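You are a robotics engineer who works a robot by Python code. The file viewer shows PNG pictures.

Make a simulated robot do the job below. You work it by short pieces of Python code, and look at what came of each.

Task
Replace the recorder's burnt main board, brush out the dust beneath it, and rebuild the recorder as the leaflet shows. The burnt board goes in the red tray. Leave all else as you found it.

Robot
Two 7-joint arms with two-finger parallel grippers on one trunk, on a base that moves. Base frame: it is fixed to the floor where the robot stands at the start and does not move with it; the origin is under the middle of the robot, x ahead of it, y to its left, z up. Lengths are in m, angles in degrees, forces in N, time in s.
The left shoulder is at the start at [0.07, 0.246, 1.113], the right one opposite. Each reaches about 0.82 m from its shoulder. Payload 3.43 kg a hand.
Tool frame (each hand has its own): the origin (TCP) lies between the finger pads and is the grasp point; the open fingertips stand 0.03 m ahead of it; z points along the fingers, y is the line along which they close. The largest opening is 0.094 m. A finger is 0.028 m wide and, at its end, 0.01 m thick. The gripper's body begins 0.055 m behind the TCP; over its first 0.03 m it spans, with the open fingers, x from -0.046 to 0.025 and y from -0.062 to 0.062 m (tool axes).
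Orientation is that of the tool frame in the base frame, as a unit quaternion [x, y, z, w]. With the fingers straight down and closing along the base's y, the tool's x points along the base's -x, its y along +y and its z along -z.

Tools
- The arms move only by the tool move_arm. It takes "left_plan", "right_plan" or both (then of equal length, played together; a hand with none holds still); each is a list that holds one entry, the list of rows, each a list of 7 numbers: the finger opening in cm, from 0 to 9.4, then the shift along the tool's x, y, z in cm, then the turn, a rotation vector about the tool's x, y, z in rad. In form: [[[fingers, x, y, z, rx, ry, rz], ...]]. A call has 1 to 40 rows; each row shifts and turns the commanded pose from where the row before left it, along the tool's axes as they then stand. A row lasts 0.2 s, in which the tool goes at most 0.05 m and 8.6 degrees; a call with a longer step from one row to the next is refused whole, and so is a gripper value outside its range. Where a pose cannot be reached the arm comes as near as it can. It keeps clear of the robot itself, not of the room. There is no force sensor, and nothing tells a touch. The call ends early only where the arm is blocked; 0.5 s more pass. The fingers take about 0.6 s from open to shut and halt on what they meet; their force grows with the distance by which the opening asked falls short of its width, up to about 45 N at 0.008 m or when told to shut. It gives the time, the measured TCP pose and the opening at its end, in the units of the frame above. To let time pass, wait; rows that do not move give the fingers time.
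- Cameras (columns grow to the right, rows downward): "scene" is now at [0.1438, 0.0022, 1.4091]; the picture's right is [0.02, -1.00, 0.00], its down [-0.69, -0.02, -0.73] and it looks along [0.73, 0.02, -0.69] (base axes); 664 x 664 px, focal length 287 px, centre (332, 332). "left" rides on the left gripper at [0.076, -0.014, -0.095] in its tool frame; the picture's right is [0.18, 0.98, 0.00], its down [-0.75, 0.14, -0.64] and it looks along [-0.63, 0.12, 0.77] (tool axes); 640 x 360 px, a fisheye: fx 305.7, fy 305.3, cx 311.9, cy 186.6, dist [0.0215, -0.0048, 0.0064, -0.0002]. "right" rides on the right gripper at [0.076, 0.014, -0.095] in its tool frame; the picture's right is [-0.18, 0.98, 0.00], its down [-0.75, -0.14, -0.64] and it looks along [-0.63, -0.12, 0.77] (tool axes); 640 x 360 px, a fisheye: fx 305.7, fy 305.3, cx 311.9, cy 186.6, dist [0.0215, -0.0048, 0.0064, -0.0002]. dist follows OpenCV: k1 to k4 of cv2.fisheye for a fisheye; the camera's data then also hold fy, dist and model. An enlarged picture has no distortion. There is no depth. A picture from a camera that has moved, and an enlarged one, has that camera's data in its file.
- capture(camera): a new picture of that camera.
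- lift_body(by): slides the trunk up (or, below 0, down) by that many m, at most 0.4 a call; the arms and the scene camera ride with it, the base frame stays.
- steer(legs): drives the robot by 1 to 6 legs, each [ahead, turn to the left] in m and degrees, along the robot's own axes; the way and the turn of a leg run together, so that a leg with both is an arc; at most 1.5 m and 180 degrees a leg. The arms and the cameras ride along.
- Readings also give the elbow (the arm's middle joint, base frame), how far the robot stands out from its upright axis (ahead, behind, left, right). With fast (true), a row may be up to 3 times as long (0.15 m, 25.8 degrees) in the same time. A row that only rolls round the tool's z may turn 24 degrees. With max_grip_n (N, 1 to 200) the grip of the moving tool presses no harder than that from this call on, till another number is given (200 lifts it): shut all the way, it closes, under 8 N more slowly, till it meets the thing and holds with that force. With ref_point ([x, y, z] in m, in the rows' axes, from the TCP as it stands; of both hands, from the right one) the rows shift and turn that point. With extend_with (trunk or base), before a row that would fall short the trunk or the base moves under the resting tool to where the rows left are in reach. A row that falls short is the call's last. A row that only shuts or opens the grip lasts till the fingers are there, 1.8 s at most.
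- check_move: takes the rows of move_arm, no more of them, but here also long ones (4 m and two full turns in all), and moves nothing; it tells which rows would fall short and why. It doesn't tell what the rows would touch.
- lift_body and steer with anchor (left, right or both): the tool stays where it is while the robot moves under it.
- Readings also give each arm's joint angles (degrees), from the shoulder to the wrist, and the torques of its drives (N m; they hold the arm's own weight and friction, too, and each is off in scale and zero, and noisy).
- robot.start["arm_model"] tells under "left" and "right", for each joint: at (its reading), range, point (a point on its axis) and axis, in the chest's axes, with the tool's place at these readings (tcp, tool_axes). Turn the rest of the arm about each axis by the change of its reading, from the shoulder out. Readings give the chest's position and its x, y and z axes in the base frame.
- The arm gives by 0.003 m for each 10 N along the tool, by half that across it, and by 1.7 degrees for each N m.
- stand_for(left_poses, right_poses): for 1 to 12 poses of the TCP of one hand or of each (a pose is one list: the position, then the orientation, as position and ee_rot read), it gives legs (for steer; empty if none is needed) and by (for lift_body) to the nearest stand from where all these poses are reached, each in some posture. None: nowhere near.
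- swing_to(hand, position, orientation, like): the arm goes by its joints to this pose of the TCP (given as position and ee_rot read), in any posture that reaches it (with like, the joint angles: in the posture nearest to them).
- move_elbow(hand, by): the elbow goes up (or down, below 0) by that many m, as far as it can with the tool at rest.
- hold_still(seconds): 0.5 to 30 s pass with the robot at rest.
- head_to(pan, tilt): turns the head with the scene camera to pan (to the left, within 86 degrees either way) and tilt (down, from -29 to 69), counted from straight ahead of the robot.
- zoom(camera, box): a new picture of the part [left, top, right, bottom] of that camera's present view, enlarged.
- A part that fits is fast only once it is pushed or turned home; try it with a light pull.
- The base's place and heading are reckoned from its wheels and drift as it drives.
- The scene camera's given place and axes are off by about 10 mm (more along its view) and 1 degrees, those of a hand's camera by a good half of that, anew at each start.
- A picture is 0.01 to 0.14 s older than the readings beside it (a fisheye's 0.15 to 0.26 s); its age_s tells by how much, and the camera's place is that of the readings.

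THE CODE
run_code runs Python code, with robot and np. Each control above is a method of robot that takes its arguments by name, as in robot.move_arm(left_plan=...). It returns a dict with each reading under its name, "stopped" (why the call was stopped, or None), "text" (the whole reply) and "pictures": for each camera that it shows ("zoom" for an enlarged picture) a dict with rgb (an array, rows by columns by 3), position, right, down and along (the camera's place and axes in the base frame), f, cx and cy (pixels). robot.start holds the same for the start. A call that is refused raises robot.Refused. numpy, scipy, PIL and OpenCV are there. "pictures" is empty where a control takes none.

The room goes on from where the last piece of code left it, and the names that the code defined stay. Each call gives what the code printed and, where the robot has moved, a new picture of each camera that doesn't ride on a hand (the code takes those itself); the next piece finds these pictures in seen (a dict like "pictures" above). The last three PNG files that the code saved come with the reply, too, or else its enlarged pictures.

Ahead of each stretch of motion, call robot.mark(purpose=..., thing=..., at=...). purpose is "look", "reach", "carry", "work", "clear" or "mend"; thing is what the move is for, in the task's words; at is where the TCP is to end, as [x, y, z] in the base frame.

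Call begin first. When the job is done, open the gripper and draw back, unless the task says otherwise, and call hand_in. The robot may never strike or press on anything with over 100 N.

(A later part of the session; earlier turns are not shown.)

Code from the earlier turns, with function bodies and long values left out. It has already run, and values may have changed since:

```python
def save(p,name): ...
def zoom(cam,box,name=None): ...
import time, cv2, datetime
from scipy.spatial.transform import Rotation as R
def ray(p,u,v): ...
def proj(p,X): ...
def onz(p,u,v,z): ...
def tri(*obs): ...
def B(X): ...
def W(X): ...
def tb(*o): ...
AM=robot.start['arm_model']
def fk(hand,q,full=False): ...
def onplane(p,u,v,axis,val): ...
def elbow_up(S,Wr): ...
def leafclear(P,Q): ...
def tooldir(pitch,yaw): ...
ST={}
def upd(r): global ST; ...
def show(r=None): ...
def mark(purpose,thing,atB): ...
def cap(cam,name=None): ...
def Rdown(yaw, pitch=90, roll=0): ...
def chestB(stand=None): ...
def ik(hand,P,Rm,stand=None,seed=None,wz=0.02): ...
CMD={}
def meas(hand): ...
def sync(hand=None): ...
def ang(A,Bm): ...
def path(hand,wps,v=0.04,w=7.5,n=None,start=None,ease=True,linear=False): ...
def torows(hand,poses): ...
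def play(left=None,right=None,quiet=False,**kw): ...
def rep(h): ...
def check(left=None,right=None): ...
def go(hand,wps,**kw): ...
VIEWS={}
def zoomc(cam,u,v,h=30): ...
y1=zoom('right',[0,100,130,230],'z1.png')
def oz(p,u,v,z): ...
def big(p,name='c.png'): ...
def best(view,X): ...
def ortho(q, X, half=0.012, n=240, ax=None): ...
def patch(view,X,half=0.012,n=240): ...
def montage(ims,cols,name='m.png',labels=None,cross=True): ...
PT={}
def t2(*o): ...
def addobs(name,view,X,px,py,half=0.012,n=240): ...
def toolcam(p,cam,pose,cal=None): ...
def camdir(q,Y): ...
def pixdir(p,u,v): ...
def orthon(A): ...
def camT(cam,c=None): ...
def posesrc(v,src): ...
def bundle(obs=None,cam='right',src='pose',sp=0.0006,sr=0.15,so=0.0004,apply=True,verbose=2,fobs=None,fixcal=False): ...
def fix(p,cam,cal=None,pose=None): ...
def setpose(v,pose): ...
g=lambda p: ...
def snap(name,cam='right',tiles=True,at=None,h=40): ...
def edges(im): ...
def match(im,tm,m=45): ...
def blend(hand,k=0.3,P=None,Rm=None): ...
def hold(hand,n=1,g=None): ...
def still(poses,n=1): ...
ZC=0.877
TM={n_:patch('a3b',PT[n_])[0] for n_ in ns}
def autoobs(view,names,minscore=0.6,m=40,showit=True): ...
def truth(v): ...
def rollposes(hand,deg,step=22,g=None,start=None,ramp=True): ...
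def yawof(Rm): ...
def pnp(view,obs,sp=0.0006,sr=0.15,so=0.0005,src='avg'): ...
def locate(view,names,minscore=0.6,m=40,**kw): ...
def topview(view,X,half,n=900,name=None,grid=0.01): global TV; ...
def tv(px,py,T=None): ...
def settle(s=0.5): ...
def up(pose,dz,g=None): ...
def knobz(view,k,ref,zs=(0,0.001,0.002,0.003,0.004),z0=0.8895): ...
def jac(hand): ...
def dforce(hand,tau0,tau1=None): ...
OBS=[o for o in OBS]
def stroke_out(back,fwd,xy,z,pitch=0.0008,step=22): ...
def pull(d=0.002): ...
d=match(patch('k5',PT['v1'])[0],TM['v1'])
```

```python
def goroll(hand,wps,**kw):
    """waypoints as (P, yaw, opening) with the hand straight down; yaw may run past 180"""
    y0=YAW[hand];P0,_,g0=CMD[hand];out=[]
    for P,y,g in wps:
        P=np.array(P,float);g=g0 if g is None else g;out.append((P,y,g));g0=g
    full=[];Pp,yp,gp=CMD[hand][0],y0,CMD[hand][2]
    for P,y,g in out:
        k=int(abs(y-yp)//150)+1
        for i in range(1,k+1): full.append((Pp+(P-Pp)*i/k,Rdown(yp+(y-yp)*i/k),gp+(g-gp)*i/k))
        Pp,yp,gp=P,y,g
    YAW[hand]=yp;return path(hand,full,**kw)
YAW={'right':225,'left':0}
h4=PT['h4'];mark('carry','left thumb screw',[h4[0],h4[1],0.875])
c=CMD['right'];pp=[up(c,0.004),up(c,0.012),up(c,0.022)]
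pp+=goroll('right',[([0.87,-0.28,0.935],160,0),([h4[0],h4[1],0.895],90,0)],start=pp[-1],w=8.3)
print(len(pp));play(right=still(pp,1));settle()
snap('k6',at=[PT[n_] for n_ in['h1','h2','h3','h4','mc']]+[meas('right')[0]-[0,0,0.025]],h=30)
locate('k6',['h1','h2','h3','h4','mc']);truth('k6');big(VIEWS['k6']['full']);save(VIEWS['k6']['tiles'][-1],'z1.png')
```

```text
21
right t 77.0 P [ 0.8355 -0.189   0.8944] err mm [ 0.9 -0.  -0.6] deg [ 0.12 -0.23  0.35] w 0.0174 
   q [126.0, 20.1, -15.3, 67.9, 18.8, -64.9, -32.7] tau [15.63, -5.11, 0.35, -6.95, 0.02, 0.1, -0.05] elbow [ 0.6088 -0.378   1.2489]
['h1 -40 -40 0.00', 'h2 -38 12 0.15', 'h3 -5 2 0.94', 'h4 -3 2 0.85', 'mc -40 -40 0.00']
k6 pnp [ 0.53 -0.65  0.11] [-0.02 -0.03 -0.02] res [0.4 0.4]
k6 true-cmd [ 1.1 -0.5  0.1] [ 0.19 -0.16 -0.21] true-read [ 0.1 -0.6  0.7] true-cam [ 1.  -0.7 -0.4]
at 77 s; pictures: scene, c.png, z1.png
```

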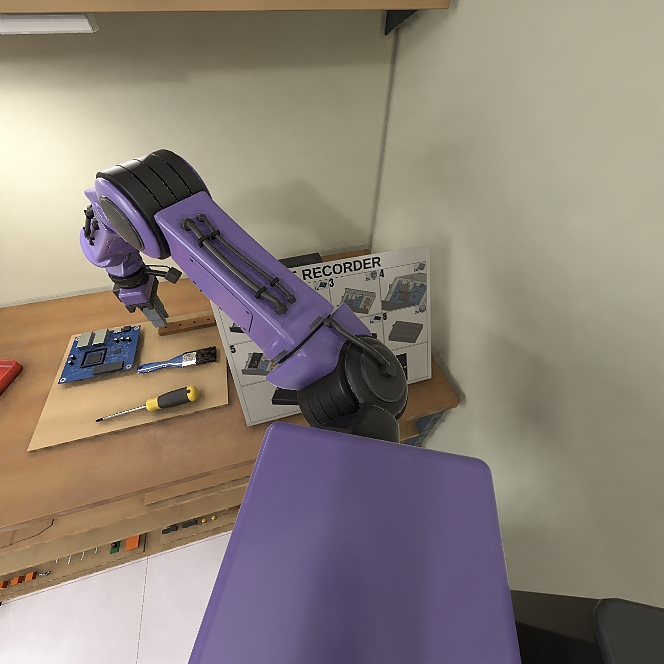

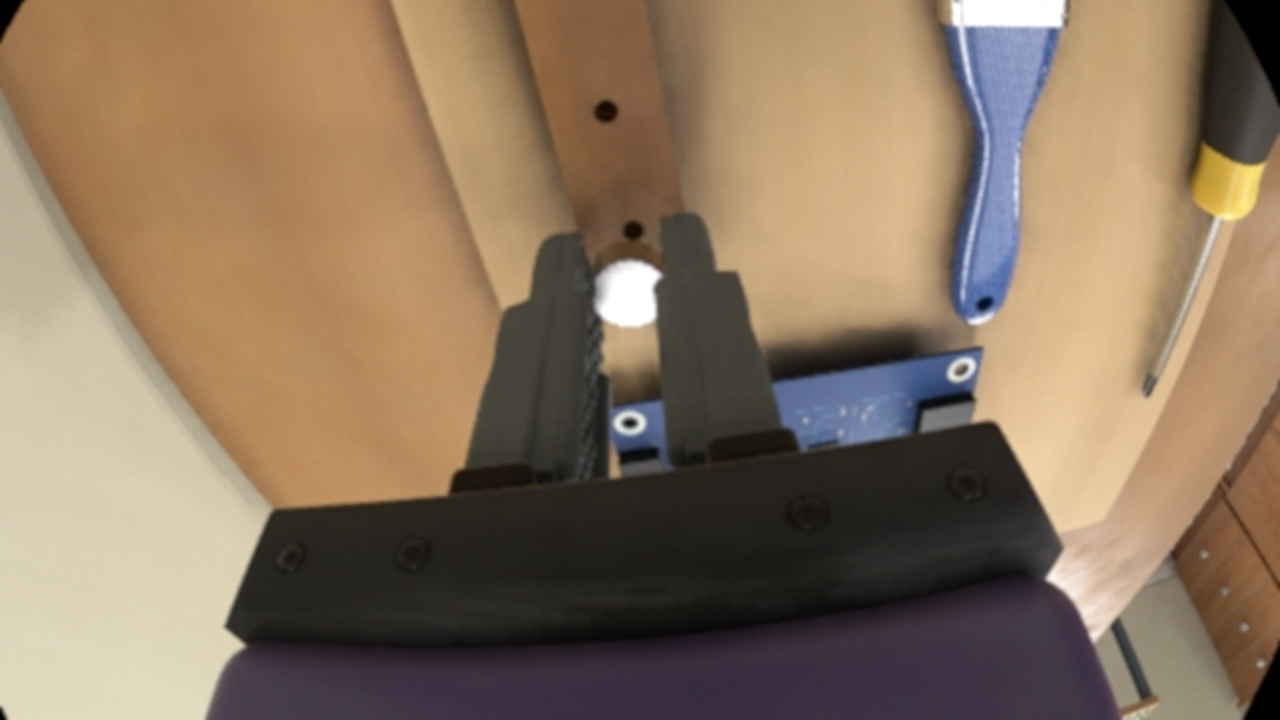

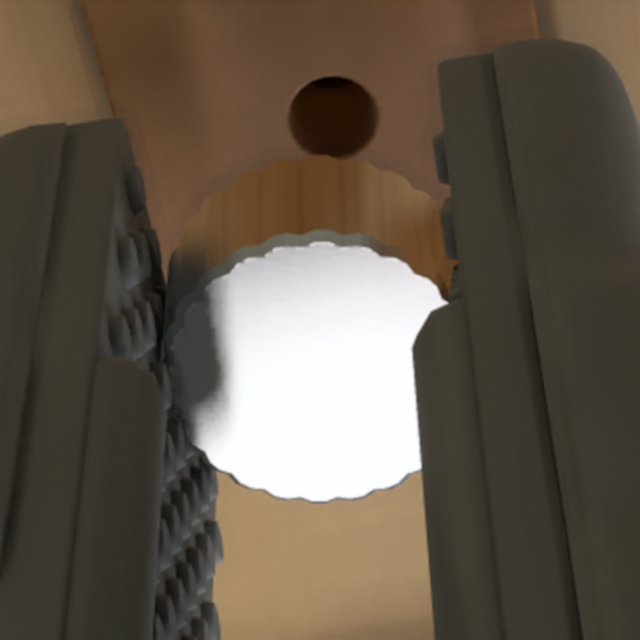

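```python
def toolq(p,cam='right'): return fix(p,cam,pose=(np.zeros(3),np.eye(3)))
def toolpatch(p,z,half=0.015,n=300,xy=(0,0),cam='right'):
    # picture right = +y, picture up = +x of the tool
    return ortho(toolq(p,cam),np.array([xy[0],xy[1],z]),half,n,(np.array([0,1.,0]),np.array([-1.,0,0])))[0]
def knobtool(p,zs):
    ims=[toolpatch(p,z) for z in zs]
    for im in ims: cv2.circle(im,(150,150),93,(0,255,0),1)
    montage([cv2.resize(i,None,fx=1.5,fy=1.5) for i in ims],len(ims),'m.png',[f'{z:.4f}' for z in zs])
knobtool(VIEWS['k6']['tiles'][-1],[0.019,0.020,0.021])
```

```text
at 77 s; pictures: m.png
```

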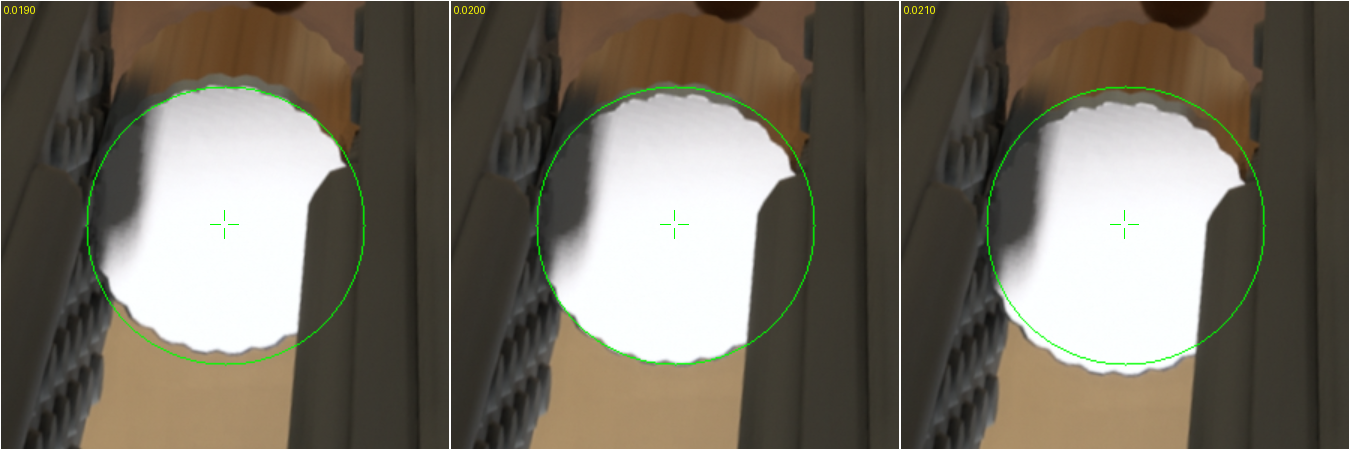

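```python
def correct(hand,view,k=1.0):
    """take the measured true pose as the commanded one"""
    P,Rm=VIEWS[view]['fit'];blend(hand,k,P,Rm)
correct('right','k6',0.8)
t0=list(ST['right_joint torques'])
Rk=Rdown(90);hp=lambda z:(np.array([h4[0],h4[1],z]),Rk,0)
play(right=[hp(0.890),hp(0.884),hp(0.879),hp(0.8755),hp(0.875),hp(0.875)]);print(dforce('right',t0))
```

```text
right t 78.7 P [ 0.8358 -0.1876  0.8741] err mm [ 1.1  1.4 -0.9] deg [ 0.28 -0.2   0.25] w 0.0174 
   q [123.6, 20.4, -14.5, 67.5, 18.4, -62.6, -33.5] tau [15.72, -5.14, 0.15, -5.83, -0.03, 0.06, -0.01] elbow [ 0.6106 -0.3715  1.2389]
[-0.1924 -0.1564 -1.6174]
at 79 s; pictures: scene
```

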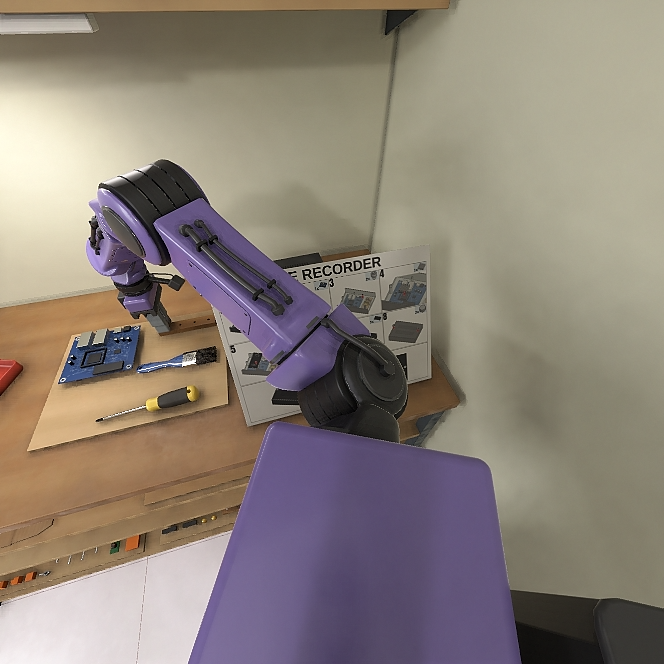

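```python
def jq(hand,q):
    P0,R0,pts=fk(hand,q,True);m=AM[hand];J=np.zeros((6,7));T=np.eye(3)
    for i in range(7):
        ax=np.array(m['axis'][i],float);ax/=np.linalg.norm(ax);a_=T@ax;J[:3,i]=np.cross(a_,P0-pts[i]);J[3:,i]=a_
        T=T@R.from_rotvec(ax*np.radians(q[i]-m['at'][i])).as_matrix()
    return P0,R0,pts,J
def simik(hand,poses,q=None,stand=None,start=None,wts=np.ones(7)):
    q=np.array(q if q is not None else ST[hand+'_joint angles'],float);c,Rc=chestB(stand);out=[];rg=np.array(AM[hand]['range'])
    for P,Rm,_ in poses:
        Pc=Rc.T@(P-c);Rt=Rc.T@Rm
        for it in range(40):
            p,r_,pts,J=jq(hand,q);e=np.r_[Pc-p,R.from_matrix(Rt@r_.T).as_rotvec()]
            if np.linalg.norm(e)<1e-4: break
            e=e*min(1,0.05/np.linalg.norm(e));Jw=J*wts
            q=np.clip(q+np.degrees(wts*(Jw.T@np.linalg.solve(Jw@Jw.T+1e-5*np.eye(6),e))),rg[:,0],rg[:,1])
        out.append((q.copy(),[c+Rc@x for x in pts],np.linalg.norm(e)))
    return out
st=(np.array([0.8991,-0.373,0.91]),Rdown(-150),0)
o=simik('right',rollposes('right',-340,start=st),q=[122.1,13.2,-55.2,80.6,65.8,-71.3,163.5]);print(np.round(o[-1][0],1),'seen: 158 54.9 -18.3 80.9 -24.8 -70.1 -126.5')
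def pr(view,u,v,z):
    q=fix(VIEWS[view]['full'],'right');return onz(q,u,v,z)
setpose('k0',VIEWS['k0']['fit'])
print(pr('k0',1193/2,451/2,0.8895),pr('k2',1087/2,540/2,0.8895),pr('a1',109/2,434/2,0.8895))
def predict(hand,poses,every=3,**kw):
    o=simik(hand,poses,**kw)
    for i,(q,pts,e) in enumerate(o):
        if i%every==0 or i==len(o)-1: print(i,np.round(q),'elbow',np.round(pts[3],3),'wrist',np.round(pts[5],3),'leaf',round(leafclear(pts[3],pts[5]),3),round(leafclear(pts[1],pts[3]),3),'err',round(e,4))
    return o
c=CMD['right'];YAW['right']=90
pp=[up(c,0,2.8),up(c,0.015,2.8),up(c,0.04,2.8)]
pp+=goroll('right',[([0.86,-0.28,0.965],30,3.5),([0.90,-0.47,0.975],-70,4.0),([0.914,-0.61,0.945],-160,4.0)],start=pp[-1],w=8.3)
print(len(pp));o=predict('right',pp)
```

```text
[ 157.6   55.   -17.9   80.6  -24.8  -70.5 -126.2] seen: 158 54.9 -18.3 80.9 -24.8 -70.1 -126.5
[ 0.9167 -0.618   0.8895] [ 0.9163 -0.6187  0.8895] [ 0.915  -0.6201  0.8895]
35
0 [124.  20. -14.  67.  19. -63. -33.] elbow [ 0.613 -0.373  1.238] wrist [ 0.835 -0.189  1.065] leaf 0.124 0.167 err 0.0
3 [129.  20. -17.  69.  20. -68. -28.] elbow [ 0.604 -0.383  1.262] wrist [ 0.836 -0.195  1.109] leaf 0.144 0.189 err 0.0
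6 [135.  18. -24.  74.  25. -69. -10.] elbow [ 0.595 -0.394  1.284] wrist [ 0.847 -0.23   1.135] leaf 0.152 0.206 err 0.0
9 [138.  17. -31.  78.  30. -69.   7.] elbow [ 0.587 -0.403  1.299] wrist [ 0.857 -0.268  1.153] leaf 0.156 0.217 err 0.0001
12 [140.  16. -38.  81.  35. -69.  23.] elbow [ 0.583 -0.408  1.307] wrist [ 0.867 -0.309  1.158] leaf 0.155 0.222 err 0.0001
15 [141.  16. -45.  84.  40. -69.  39.] elbow [ 0.583 -0.414  1.311] wrist [ 0.878 -0.356  1.161] leaf 0.156 0.223 err 0.0001
18 [141.  17. -52.  86.  45. -70.  55.] elbow [ 0.587 -0.42   1.311] wrist [ 0.889 -0.404  1.164] leaf 0.161 0.222 err 0.0
21 [140.  18. -59.  87.  49. -71.  71.] elbow [ 0.594 -0.426  1.308] wrist [ 0.897 -0.451  1.165] leaf 0.163 0.217 err 0.0
24 [139.  20. -64.  87.  53. -72.  89.] elbow [ 0.603 -0.431  1.302] wrist [ 0.903 -0.493  1.164] leaf 0.164 0.211 err 0.0
27 [137.  23. -69.  86.  58. -73. 107.] elbow [ 0.615 -0.437  1.293] wrist [ 0.908 -0.532  1.159] leaf 0.16 0.201 err 0.0
30 [135.  26. -73.  85.  62. -74. 125.] elbow [ 0.629 -0.445  1.282] wrist [ 0.912 -0.569  1.149] leaf 0.155 0.189 err 0.0
33 [133.  30. -76.  84.  65. -75. 144.] elbow [ 0.643 -0.455  1.268] wrist [ 0.914 -0.604  1.137] leaf 0.147 0.175 err 0.0
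34 [133.  31. -76.  84.  66. -75. 147.] elbow [ 0.645 -0.457  1.266] wrist [ 0.914 -0.61   1.135] leaf 0.146 0.172 err 0.0
at 79 s; pictures: none, as the robot has not moved
```

```python
c=CMD['right'];YAW['right']=90
mark('clear','left thumb screw',c[0]+[0,0,0.04])
play(right=[up(c,0,2.8),up(c,0.015,2.8),up(c,0.04,2.8)],quiet=True)
PT['kR']=np.array([0.9158,-0.6195,0.8895])
mark('reach','right thumb screw',[0.9158,-0.6195,0.909])
pp=goroll('right',[([0.86,-0.28,0.965],30,3.5),([0.90,-0.47,0.975],-70,4.0),([0.915,-0.617,0.94],-168,4.0)],w=8.3)
play(right=pp);settle()
big(snap('r0'))
topview('r0',[0.91,-0.60,ZC],0.15,1000,'m2.png',0.02)
knobz('r0',PT['kR'],None,zs=(0,),z0=0.8895)
```

```text
right t 87.1 P [ 0.9155 -0.6175  0.9397] err mm [ 0.5 -0.5 -0.3] deg [ 0.11  0.03 -0.05] w 0.0397 
   q [132.4, 32.1, -76.2, 83.2, 65.8, -74.1, 154.3] tau [6.7, -11.1, -5.44, -4.73, 0.13, 0.11, 0.03] elbow [ 0.6473 -0.4607  1.2631]
at 88 s; pictures: scene, c.png, m2.png, m.png
```

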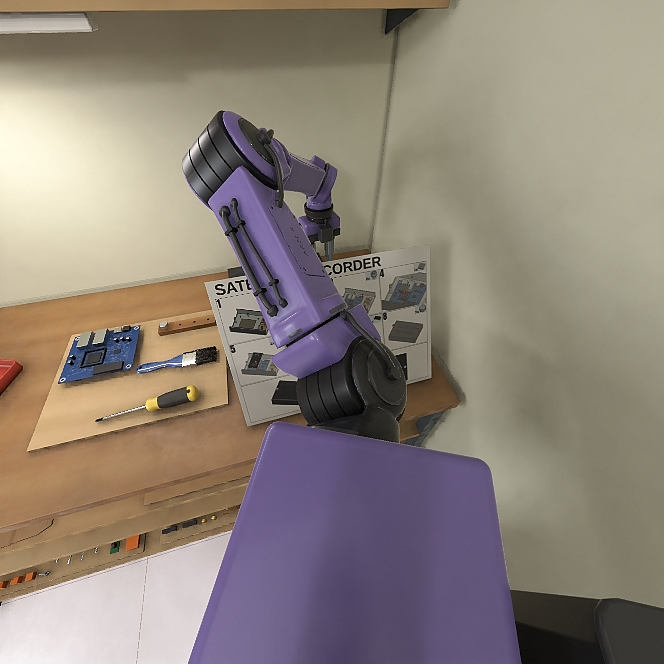

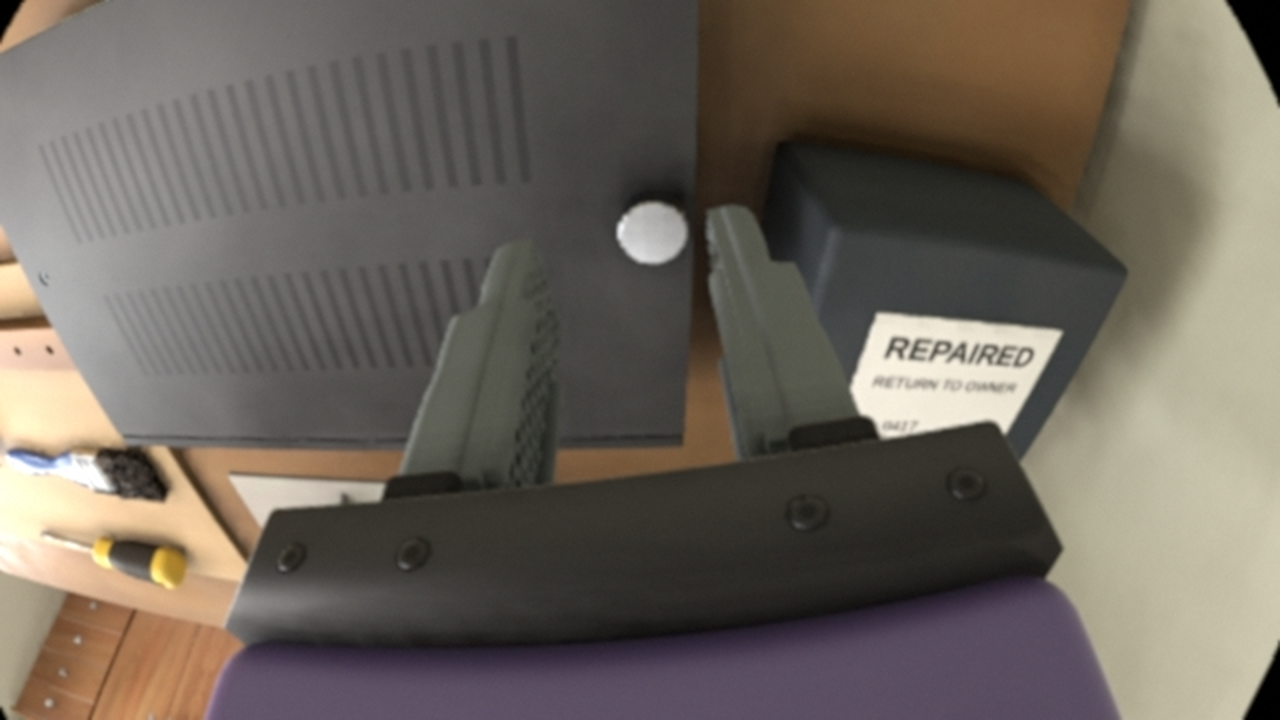

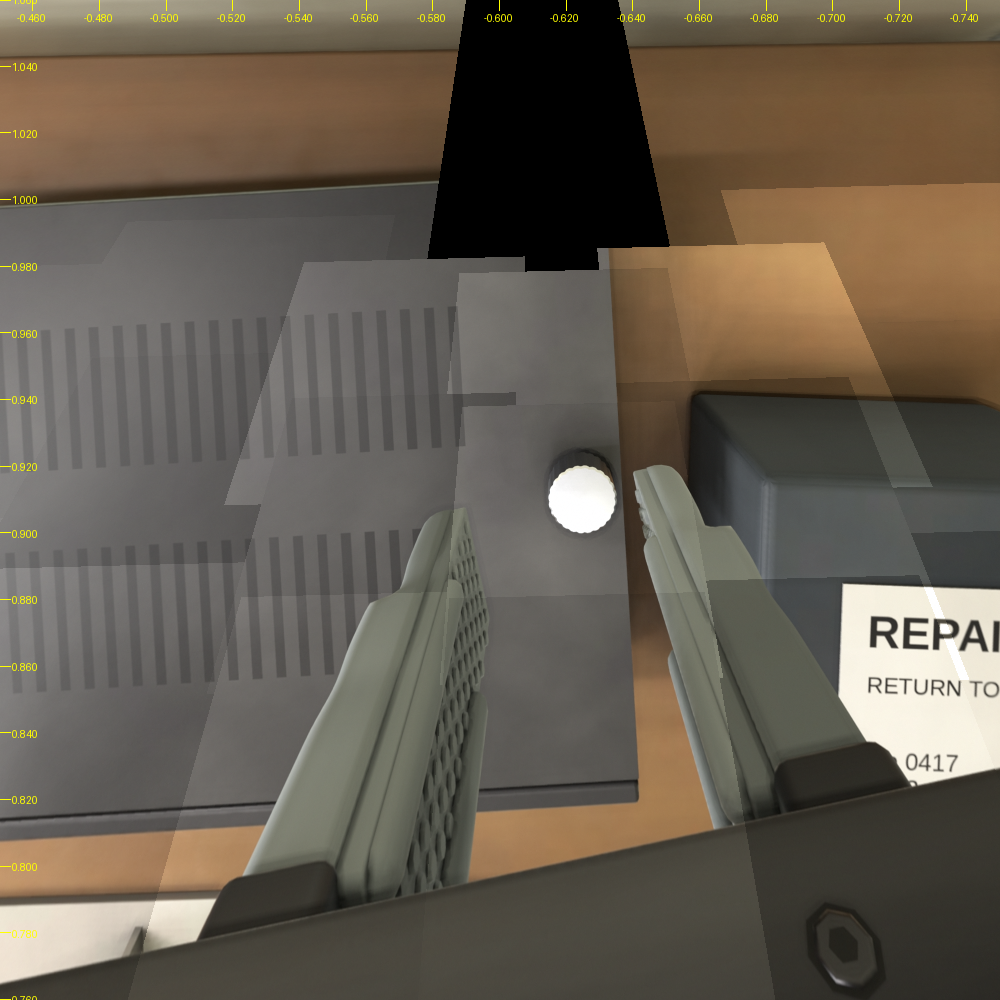

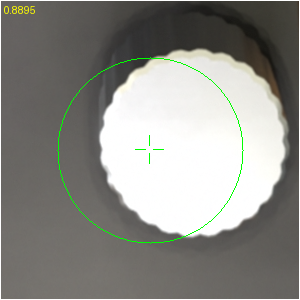

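```python
q=fix(VIEWS['r0']['full'],'right')
bl=onz(q,779/2,143/2,0.8215);br=onz(q,1025/2,178/2,0.8215);print('box feet',bl,br)
def vert(q,u,v,xy):
    o,d=ray(q,u,v);t=((np.array(xy[:2])-o[:2])@d[:2])/(d[:2]@d[:2]);return o+t*d
tl=vert(q,832/2,228/2,bl);tr=vert(q,1128/2,270/2,br);print('box top',tl,tr)
print(onz(q,1020/2,460/2,tl[2]), 'wall',onz(q,1128/2,5/2,0.8215),onz(q,1075/2,200/2,0.8215))
y1['_pose']=VIEWS['a1']['fit'];qq=fix(y1,'right');print('front-left foot',onz(qq,205,226,0.8215),'top',onz(qq,0,315,tl[2]),onz(qq,250,510,tl[2]))
PT['kR']=np.array([0.9165,-0.6238,0.8895]);kR=PT['kR']
gR=np.array([kR[0]-0.0003,kR[1]+0.0002,0.9098])
pp=goroll('right',[([gR[0],gR[1],0.926],-173,3.2),(gR,-176,2.7)],v=0.012)
play(right=pp);settle()
snap('r1',at=[kR],h=30);knobtool(VIEWS['r1']['tiles'][-1],[0.019,0.020,0.021])
o=predict('right',rollposes('right',-370),every=4)
```

```text
box feet [ 0.9232 -0.6736  0.8215] [ 0.9224 -0.7862  0.8215]
box top [ 0.9225 -0.6729  0.8923] [ 0.9215 -0.7859  0.8955]
[ 0.8254 -0.7865  0.8923] wall [ 1.0075 -0.8157  0.8215] [ 0.9167 -0.8189  0.8215]
front-left foot [ 0.8164 -0.6666  0.8215] top [ 0.8169 -0.6698  0.8923] [ 0.9228 -0.6738  0.8923]
right t 89.1 P [ 0.9162 -0.6232  0.9094] err mm [ 0.   0.4 -0.4] deg [ 0.02 -0.11  0.05] w 0.0272 
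   q [128.4, 35.0, -74.1, 82.3, 68.4, -72.0, 159.6] tau [6.84, -10.33, -5.47, -5.09, -0.02, -0.02, 0.03] elbow [ 0.6612 -0.4607  1.2453]
0 [129.  35. -74.  83.  67. -71. 149.] elbow [ 0.66  -0.465  1.247] wrist [ 0.916 -0.624  1.1  ] leaf 0.128 0.154 err 0.0
4 [140.  38. -71.  83.  52. -65.  67.] elbow [ 0.655 -0.496  1.268] wrist [ 0.916 -0.624  1.1  ] leaf 0.138 0.17 err 0.0
8 [154.  42. -68.  83.  29. -60. -10.] elbow [ 0.647 -0.548  1.286] wrist [ 0.916 -0.624  1.1  ] leaf 0.145 0.184 err 0.0
12 [170.  46. -67.  83.   7. -59. -84.] elbow [ 0.639 -0.602  1.288] wrist [ 0.916 -0.624  1.1  ] leaf 0.143 0.188 err 0.0001
16 [ 170.   46.  -67.   83.    7.  -60. -171.] elbow [ 0.639 -0.602  1.288] wrist [ 0.916 -0.624  1.1  ] leaf 0.143 0.188 err 0.0001
17 [ 170.   48.  -67.   83.    1.  -60. -172.] elbow [ 0.642 -0.604  1.284] wrist [ 0.915 -0.625  1.089] leaf 0.137 0.184 err 0.05
at 90 s; pictures: scene, m.png
```

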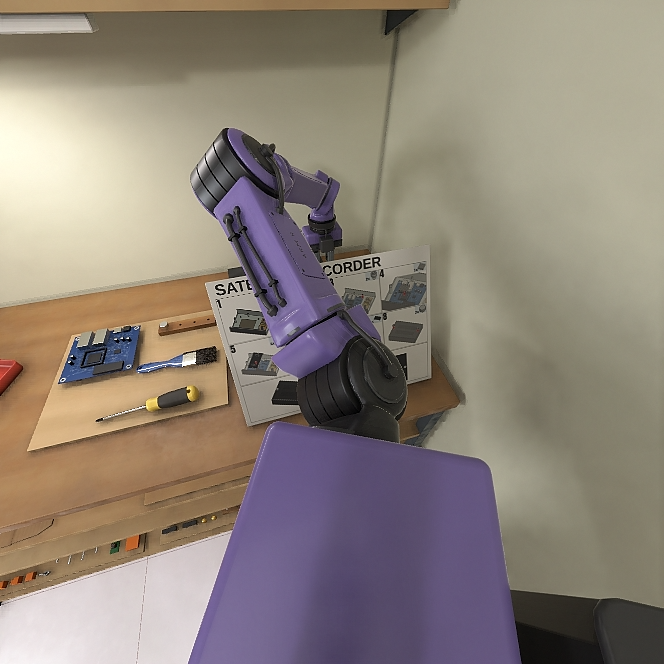

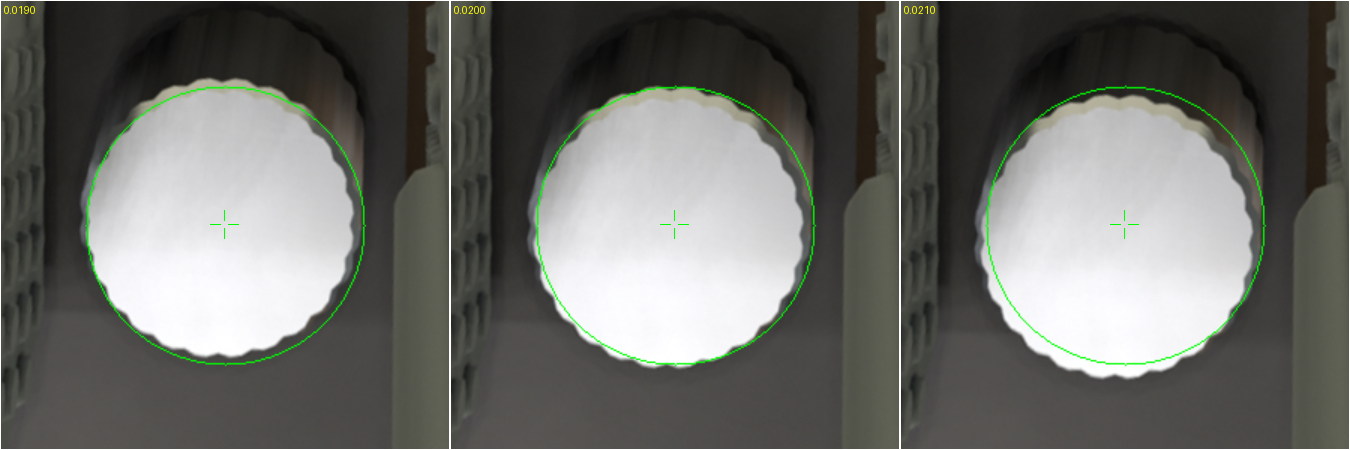

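```python
mark('work','right thumb screw',gR)
c=CMD['right'];P1=c[0]+c[1]@np.array([-0.0001,-0.0003,0])
pp=[(P1,c[1],0.0),(P1,c[1],0.0)]
pp+=rollposes('right',-20,step=7,ramp=False,start=pp[-1]);pp+=rollposes('right',-325,start=pp[-1])
check(right=pp)
play(right=pp);settle()
snap('r2',at=[kR,PT['cbr'],[0.926,-0.587,ZC]],h=30);knobz('r2',kR,None,zs=(0,0.001,0.002))
seq=rollposes('right',372);seq+=rollposes('right',-372,start=seq[-1])
o=predict('right',seq,every=6)
```

```text
every row is in reach
right t 94.6 P [ 0.917  -0.6242  0.9099] err mm [ 0.9 -0.9  0.1] deg [-0.01  0.11 -0.5 ] w 0.0175 
   q [161.6, 43.8, -67.8, 82.5, 19.3, -59.5, -164.8] tau [4.49, -14.24, 0.25, -4.53, 0.0, -0.54, -0.07] elbow [ 0.642  -0.572   1.2929]
0 [ 159.   43.  -68.   83.   23.  -59. -155.] elbow [ 0.645 -0.563  1.288] wrist [ 0.916 -0.623  1.1  ] leaf 0.145 0.186 err 0.0
6 [136.  37. -72.  83.  57. -67. -40.] elbow [ 0.657 -0.485  1.262] wrist [ 0.916 -0.623  1.1  ] leaf 0.136 0.165 err 0.0
12 [124.  34. -76.  83.  75. -75.  87.] elbow [ 0.662 -0.45   1.233] wrist [ 0.916 -0.623  1.1  ] leaf 0.121 0.143 err 0.0
18 [116.  32. -78.  83.  87. -82. 172.] elbow [ 0.664 -0.429  1.207] wrist [ 0.916 -0.623  1.1  ] leaf 0.104 0.121 err 0.0183
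24 [118.  33. -78.  83.  84. -80.  42.] elbow [ 0.664 -0.434  1.214] wrist [ 0.916 -0.623  1.1  ] leaf 0.109 0.127 err 0.0
30 [123.  33. -76.  83.  77. -76. -89.] elbow [ 0.662 -0.445  1.228] wrist [ 0.916 -0.623  1.1  ] leaf 0.118 0.139 err 0.0
35 [ 150.   41.  -69.   83.   36.  -61. -172.] elbow [ 0.65  -0.531  1.282] wrist [ 0.916 -0.623  1.1  ] leaf 0.143 0.18 err 0.0307
at 95 s; pictures: scene, m.png
```

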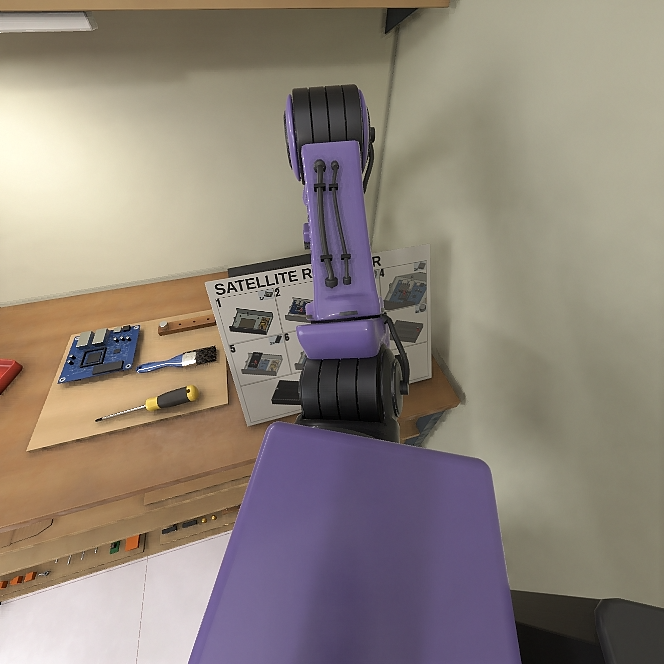

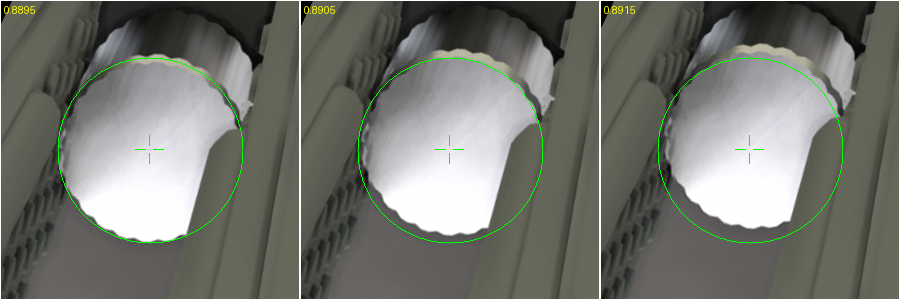

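```python
xy=(0.9164,-0.6237)
for i in range(4):
    stroke_out(350,350,xy,0.9106+0.0007*i);rep('right')
    if ST['stopped'] or np.linalg.norm(meas('right')[0]-CMD['right'][0])>0.004: break
else: pull(0.0025)
```

```text
right t 103.6 P [ 0.9173 -0.6242  0.9136] err mm [ 0.9 -0.5  3. ] deg [-0.13  0.22 -0.38] w 0.0173 
   q [160.0, 43.1, -67.8, 82.7, 21.1, -59.2, -165.6] tau [4.35, -14.46, -0.01, -3.92, 0.0, -0.23, -0.07] elbow [ 0.6435 -0.5663  1.2874]
right t 112.0 P [ 0.9165 -0.624   0.912 ] err mm [ 0.1 -0.3  0.7] deg [-0.01  0.23 -0.27] w 0.0173 
   q [158.4, 42.7, -68.1, 82.6, 23.7, -59.6, -167.0] tau [4.32, -13.99, -1.61, -5.21, -0.27, 0.05, -0.07] elbow [ 0.6436 -0.5618  1.2889]
right t 120.5 P [ 0.9165 -0.6241  0.912 ] err mm [ 0.1 -0.4  0. ] deg [ 0.12 -0.11 -0.38] w 0.0173 
   q [158.1, 42.7, -68.2, 82.4, 24.5, -59.9, -167.5] tau [5.08, -15.44, -0.91, -6.51, -0.14, 0.11, -0.04] elbow [ 0.6436 -0.5618  1.2889]
right t 129.2 P [ 0.9168 -0.6243  0.9117] err mm [ 0.4 -0.6 -1. ] deg [ 0.13 -0.22 -0.5 ] w 0.0172 
   q [155.6, 42.1, -68.4, 82.3, 28.1, -60.4, -169.7] tau [5.39, -16.1, -1.33, -6.22, 0.09, 0.11, 0.05] elbow [ 0.6474 -0.5493  1.2854]
pull: moved mm [-0.6 -0.3  2.1] force [-0.6 -0.   0.7]
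right t 130.3 P [ 0.9161 -0.6246  0.9139] err mm [-0.3 -0.9 -1.3] deg [ 0.12 -0.11 -0.38] w 0.0172 
   q [155.7, 41.8, -68.6, 82.3, 28.2, -60.7, -169.4] tau [5.24, -15.93, -1.41, -6.44, 0.03, -0.03, 0.01] elbow [ 0.6458 -0.5497  1.2878]
at 130 s; pictures: scene
```

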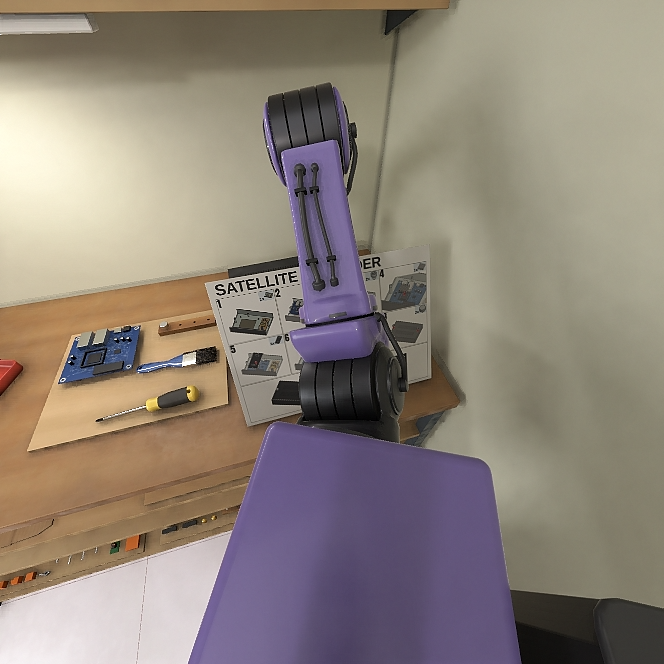

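```python
h3=PT['h3'];mark('carry','right thumb screw',[h3[0],h3[1],0.875])
YAW['right']=169
c=CMD['right'];t0=list(ST['right_joint torques'])
play(right=[up(c,0.003),up(c,0.009),up(c,0.018)]);f=dforce('right',t0);print(f)
assert abs(f[2])<3
pp=goroll('right',[([0.90,-0.50,0.95],145,0),([0.86,-0.30,0.94],105,0),([h3[0],h3[1],0.895],90,0)],w=8.3)
o=predict('right',pp,4)
play(right=pp);settle()
snap('r3',at=[PT[n_] for n_ in['h2','h3']]+[meas('right')[0]-[0,0,0.025]],h=30)
locate('r3',['h2','h3']);truth('r3');big(VIEWS['r3']['full']);knobtool(VIEWS['r3']['tiles'][-1],[0.019,0.020,0.021])
```

```text
right t 131.3 P [ 0.9174 -0.6236  0.9338] err mm [1.  0.1 0.6] deg [ 0.12 -0.11 -0.38] w 0.0172 
   q [157.1, 40.1, -69.6, 82.3, 28.4, -63.1, -168.3] tau [4.66, -15.21, -1.27, -6.82, 0.09, 0.0, 0.02] elbow [ 0.6391 -0.5498  1.2972]
[ 0.7737 -0.1327 -1.4699]
0 [ 155.   37.  -68.   84.   30.  -63. -163.] elbow [ 0.636 -0.538  1.303] wrist [ 0.914 -0.605  1.127] leaf 0.159 0.197 err 0.0
4 [ 142.   21.  -55.   89.   42.  -64. -123.] elbow [ 0.604 -0.441  1.31 ] wrist [ 0.892 -0.454  1.139] leaf 0.153 0.214 err 0.0
8 [130.   8. -46.  83.  53. -69. -79.] elbow [ 0.567 -0.362  1.282] wrist [ 0.861 -0.304  1.13 ] leaf 0.137 0.219 err 0.0
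11 [121.   3. -41.  76.  58. -68. -55.] elbow [ 0.555 -0.323  1.241] wrist [ 0.835 -0.224  1.085] leaf 0.141 0.206 err 0.0
right t 134.2 P [ 0.8322 -0.2246  0.8952] err mm [-2.9 -0.5  0.2] deg [ 0.12 -0.23 -0.23] w 0.0172 
   q [121.2, 2.8, -40.6, 76.8, 58.1, -67.9, -55.9] tau [16.46, -3.95, -4.33, -5.23, 0.12, 0.06, -0.06] elbow [ 0.5514 -0.3235  1.2452]
['h2 -3 -2 0.93', 'h3 -2 -2 0.89']
r3 pnp [-0.12 -0.13 -0.03] [-0.    0.01 -0.02] res [0.1 0.1]
r3 true-cmd [-3.2 -1.1  0.8] [0.21 0.01 0.18] true-read [-0.3 -0.4  0.4] true-cam [ 0.   0.1 -0.5]
at 135 s; pictures: scene, c.png, m.png
```

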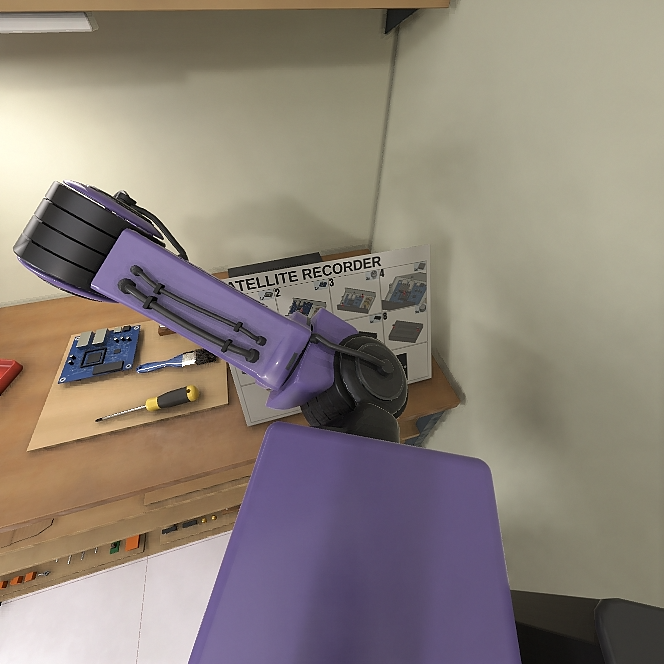

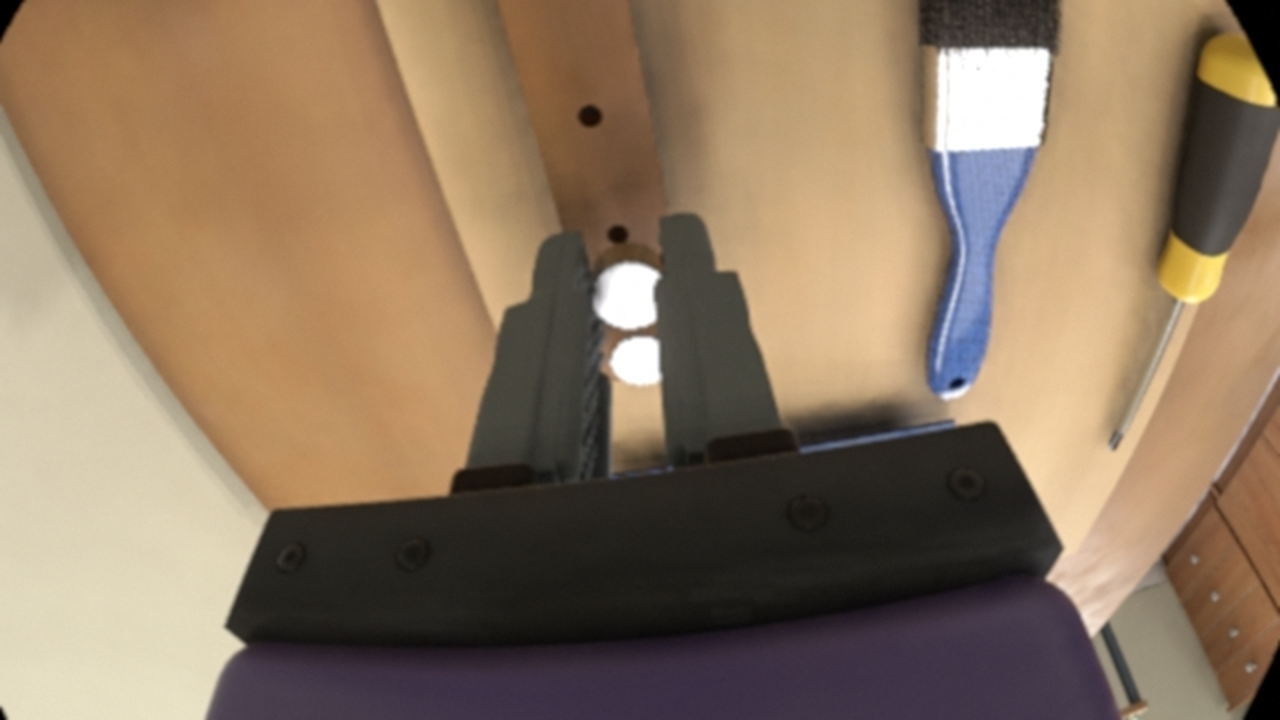

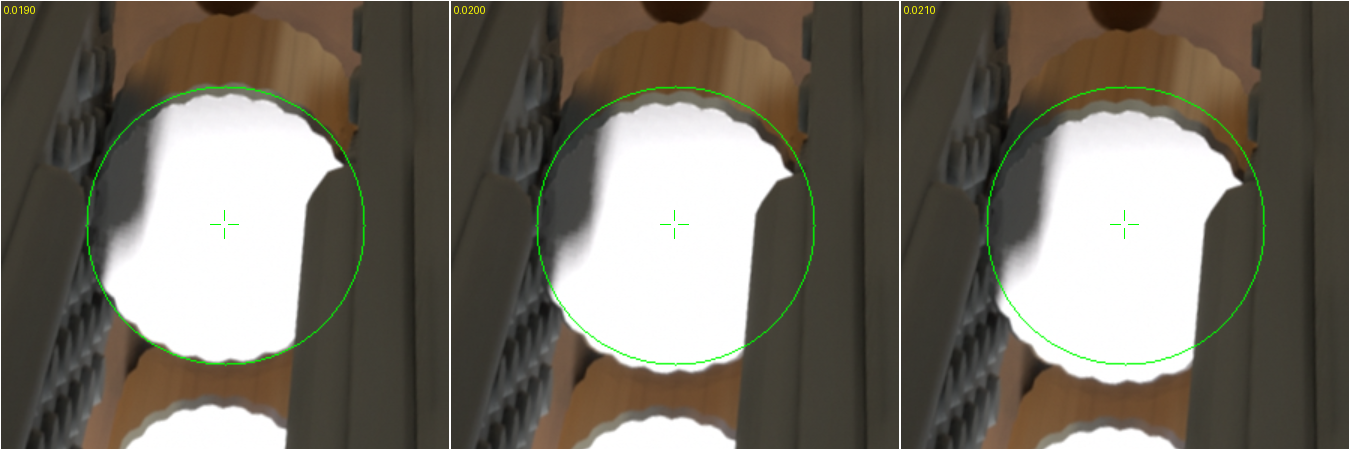

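```python
correct('right','r3',0.95)
t0=list(ST['right_joint torques'])
hp=lambda z:(np.array([h3[0],h3[1]-0.0002,z]),Rdown(90),0)
play(right=[hp(0.891),hp(0.886),hp(0.886)]);settle()
snap('r4',at=[PT[n_] for n_ in['h2']],h=30);locate('r4',['h2']);truth('r4')
```

```text
right t 135.4 P [ 0.8354 -0.2243  0.8848] err mm [ 0.3  0.  -1.2] deg [-0.05  0.32 -0.16] w 0.0172 
   q [119.6, 3.6, -40.2, 75.2, 57.8, -67.9, -55.4] tau [16.24, -4.02, -4.06, -5.5, 0.08, 0.07, -0.05] elbow [ 0.558  -0.3217  1.2347]
['h2 2 -5 0.92']
r4 pnp [-0.33  0.17  0.02] [ 0.01  0.02 -0.01] res [0.1]
r4 true-cmd [-0.5 -0.  -0.1] [-0.31  0.11  0.19] true-read [-0.5 -0.   0.8] true-cam [-0.1  0.4 -0.8]
at 136 s; pictures: scene, 318_zoom.png
```

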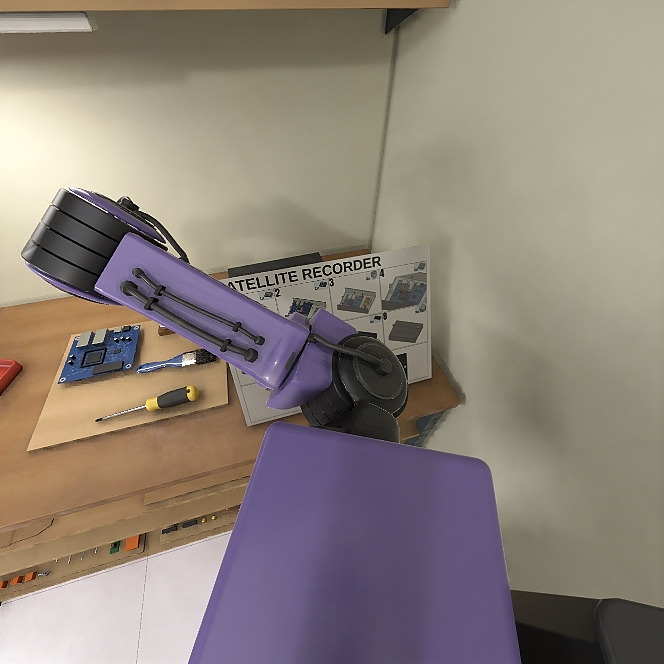

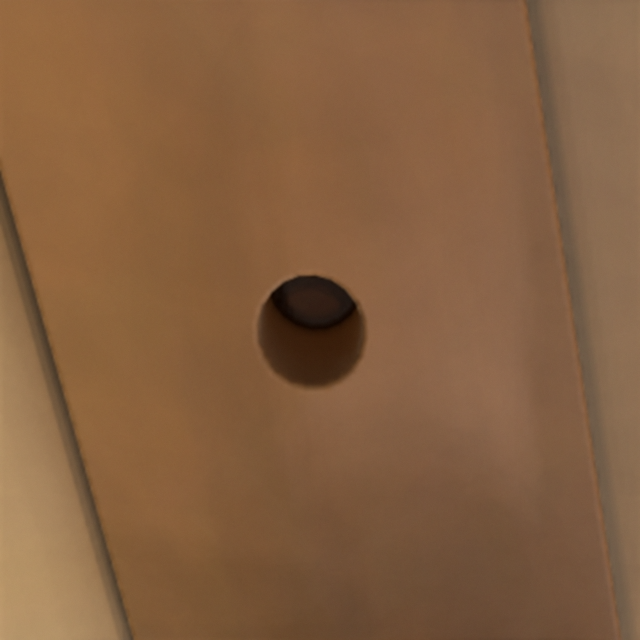

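```python
correct('right','r4',0.8)
play(right=[hp(0.881),hp(0.877),hp(0.8748),hp(0.8748)]);f=dforce('right',t0);print(f)
if f[2]>-4 and meas('right')[0][2]<0.877:
    c=CMD['right'];mark('clear','right thumb screw',c[0]+[0,0,0.05])
    play(right=[up(c,0,2.8),up(c,0.015,2.8),up(c,0.04,2.8),up(c,0.06,2.8)]);settle()
    big(snap('r5'))
    hz=zoom('scene',[140,300,230,390],'z1.png')
```

```text
right t 137.0 P [ 0.8359 -0.2242  0.8752] err mm [0.7 0.1 0.4] deg [ 0.12 -0.23 -0.23] w 0.0172 
   q [118.6, 4.2, -39.6, 75.1, 57.9, -66.1, -56.6] tau [15.59, -3.54, -4.24, -5.43, 0.0, 0.07, 0.01] elbow [ 0.5599 -0.3193  1.2339]
[ 0.6417  0.1701 -1.6254]
right t 138.4 P [ 0.8365 -0.2244  0.9342] err mm [ 1.4 -0.1 -0.6] deg [ 0.12 -0.23  0.25] w 0.0281 
   q [124.6, 2.3, -42.3, 75.8, 57.9, -73.2, -52.7] tau [15.46, -4.78, -3.93, -6.13, 0.0, -0.04, 0.01] elbow [ 0.5481 -0.3299  1.2583]
at 139 s; pictures: scene, c.png, z1.png
```

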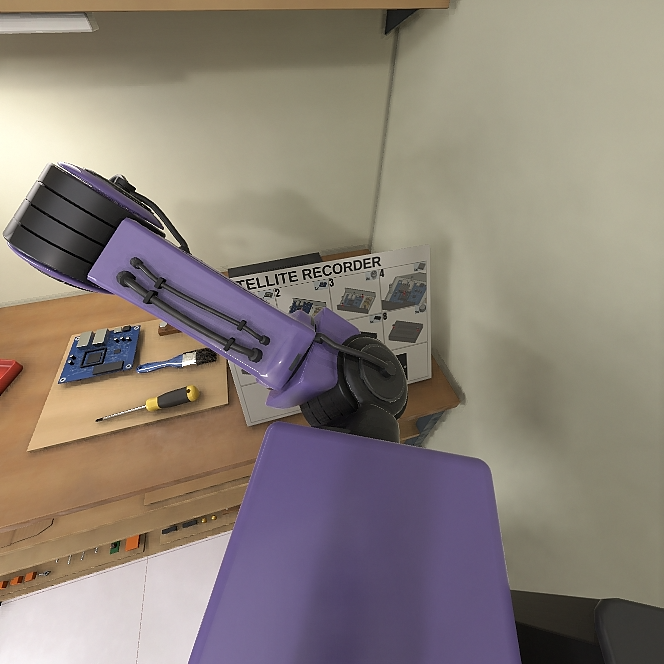

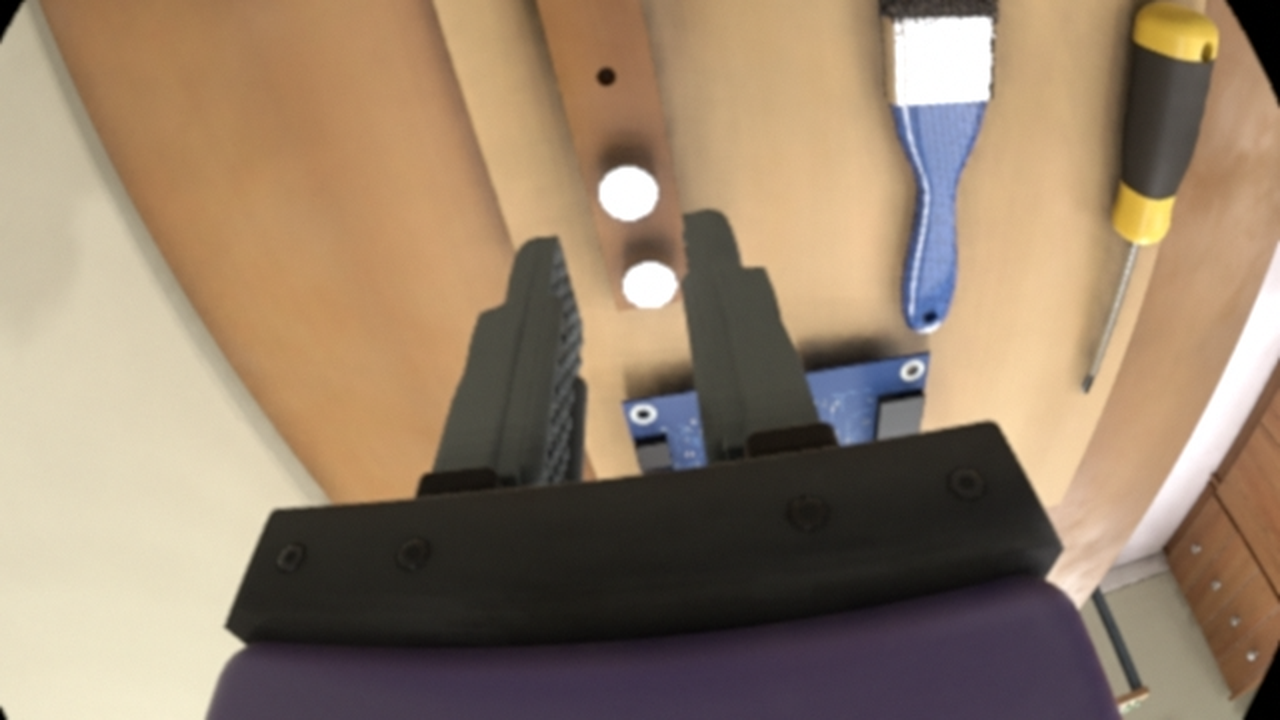

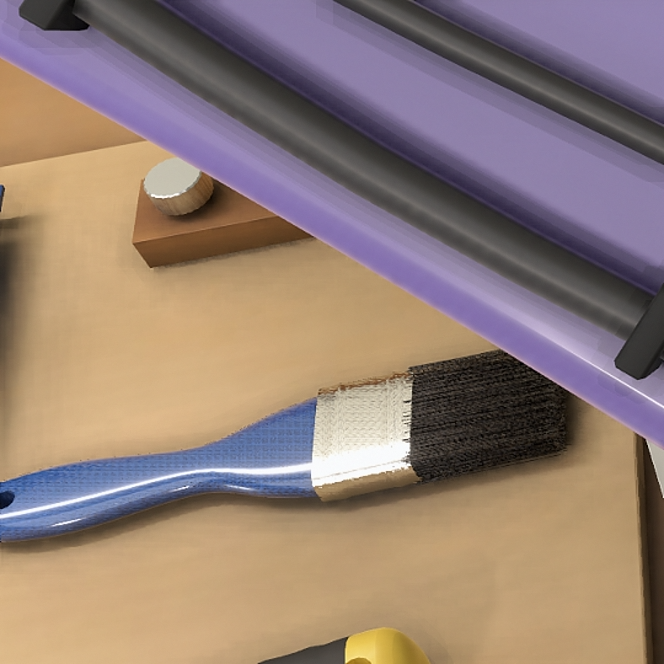

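```python
locate('r5',['h2','bh']);
topview('a1',[0.75,-0.13,0.835],0.25,1000,'m.png',0.05)
topview('a0',[0.68,-0.13,0.835],0.25,1000,'m2.png',0.05)
sc=cap('scene');big_=zoom('scene',[10,260,260,510],'z1.png')
```

```text
['h2 3 -4 0.96', 'bh 6 -7 0.68']
r5 pnp [0.48 0.3  0.43] [ 0.07  0.01 -0.02] res [0.2 0.2]
at 139 s; pictures: m.png, m2.png, z1.png
```

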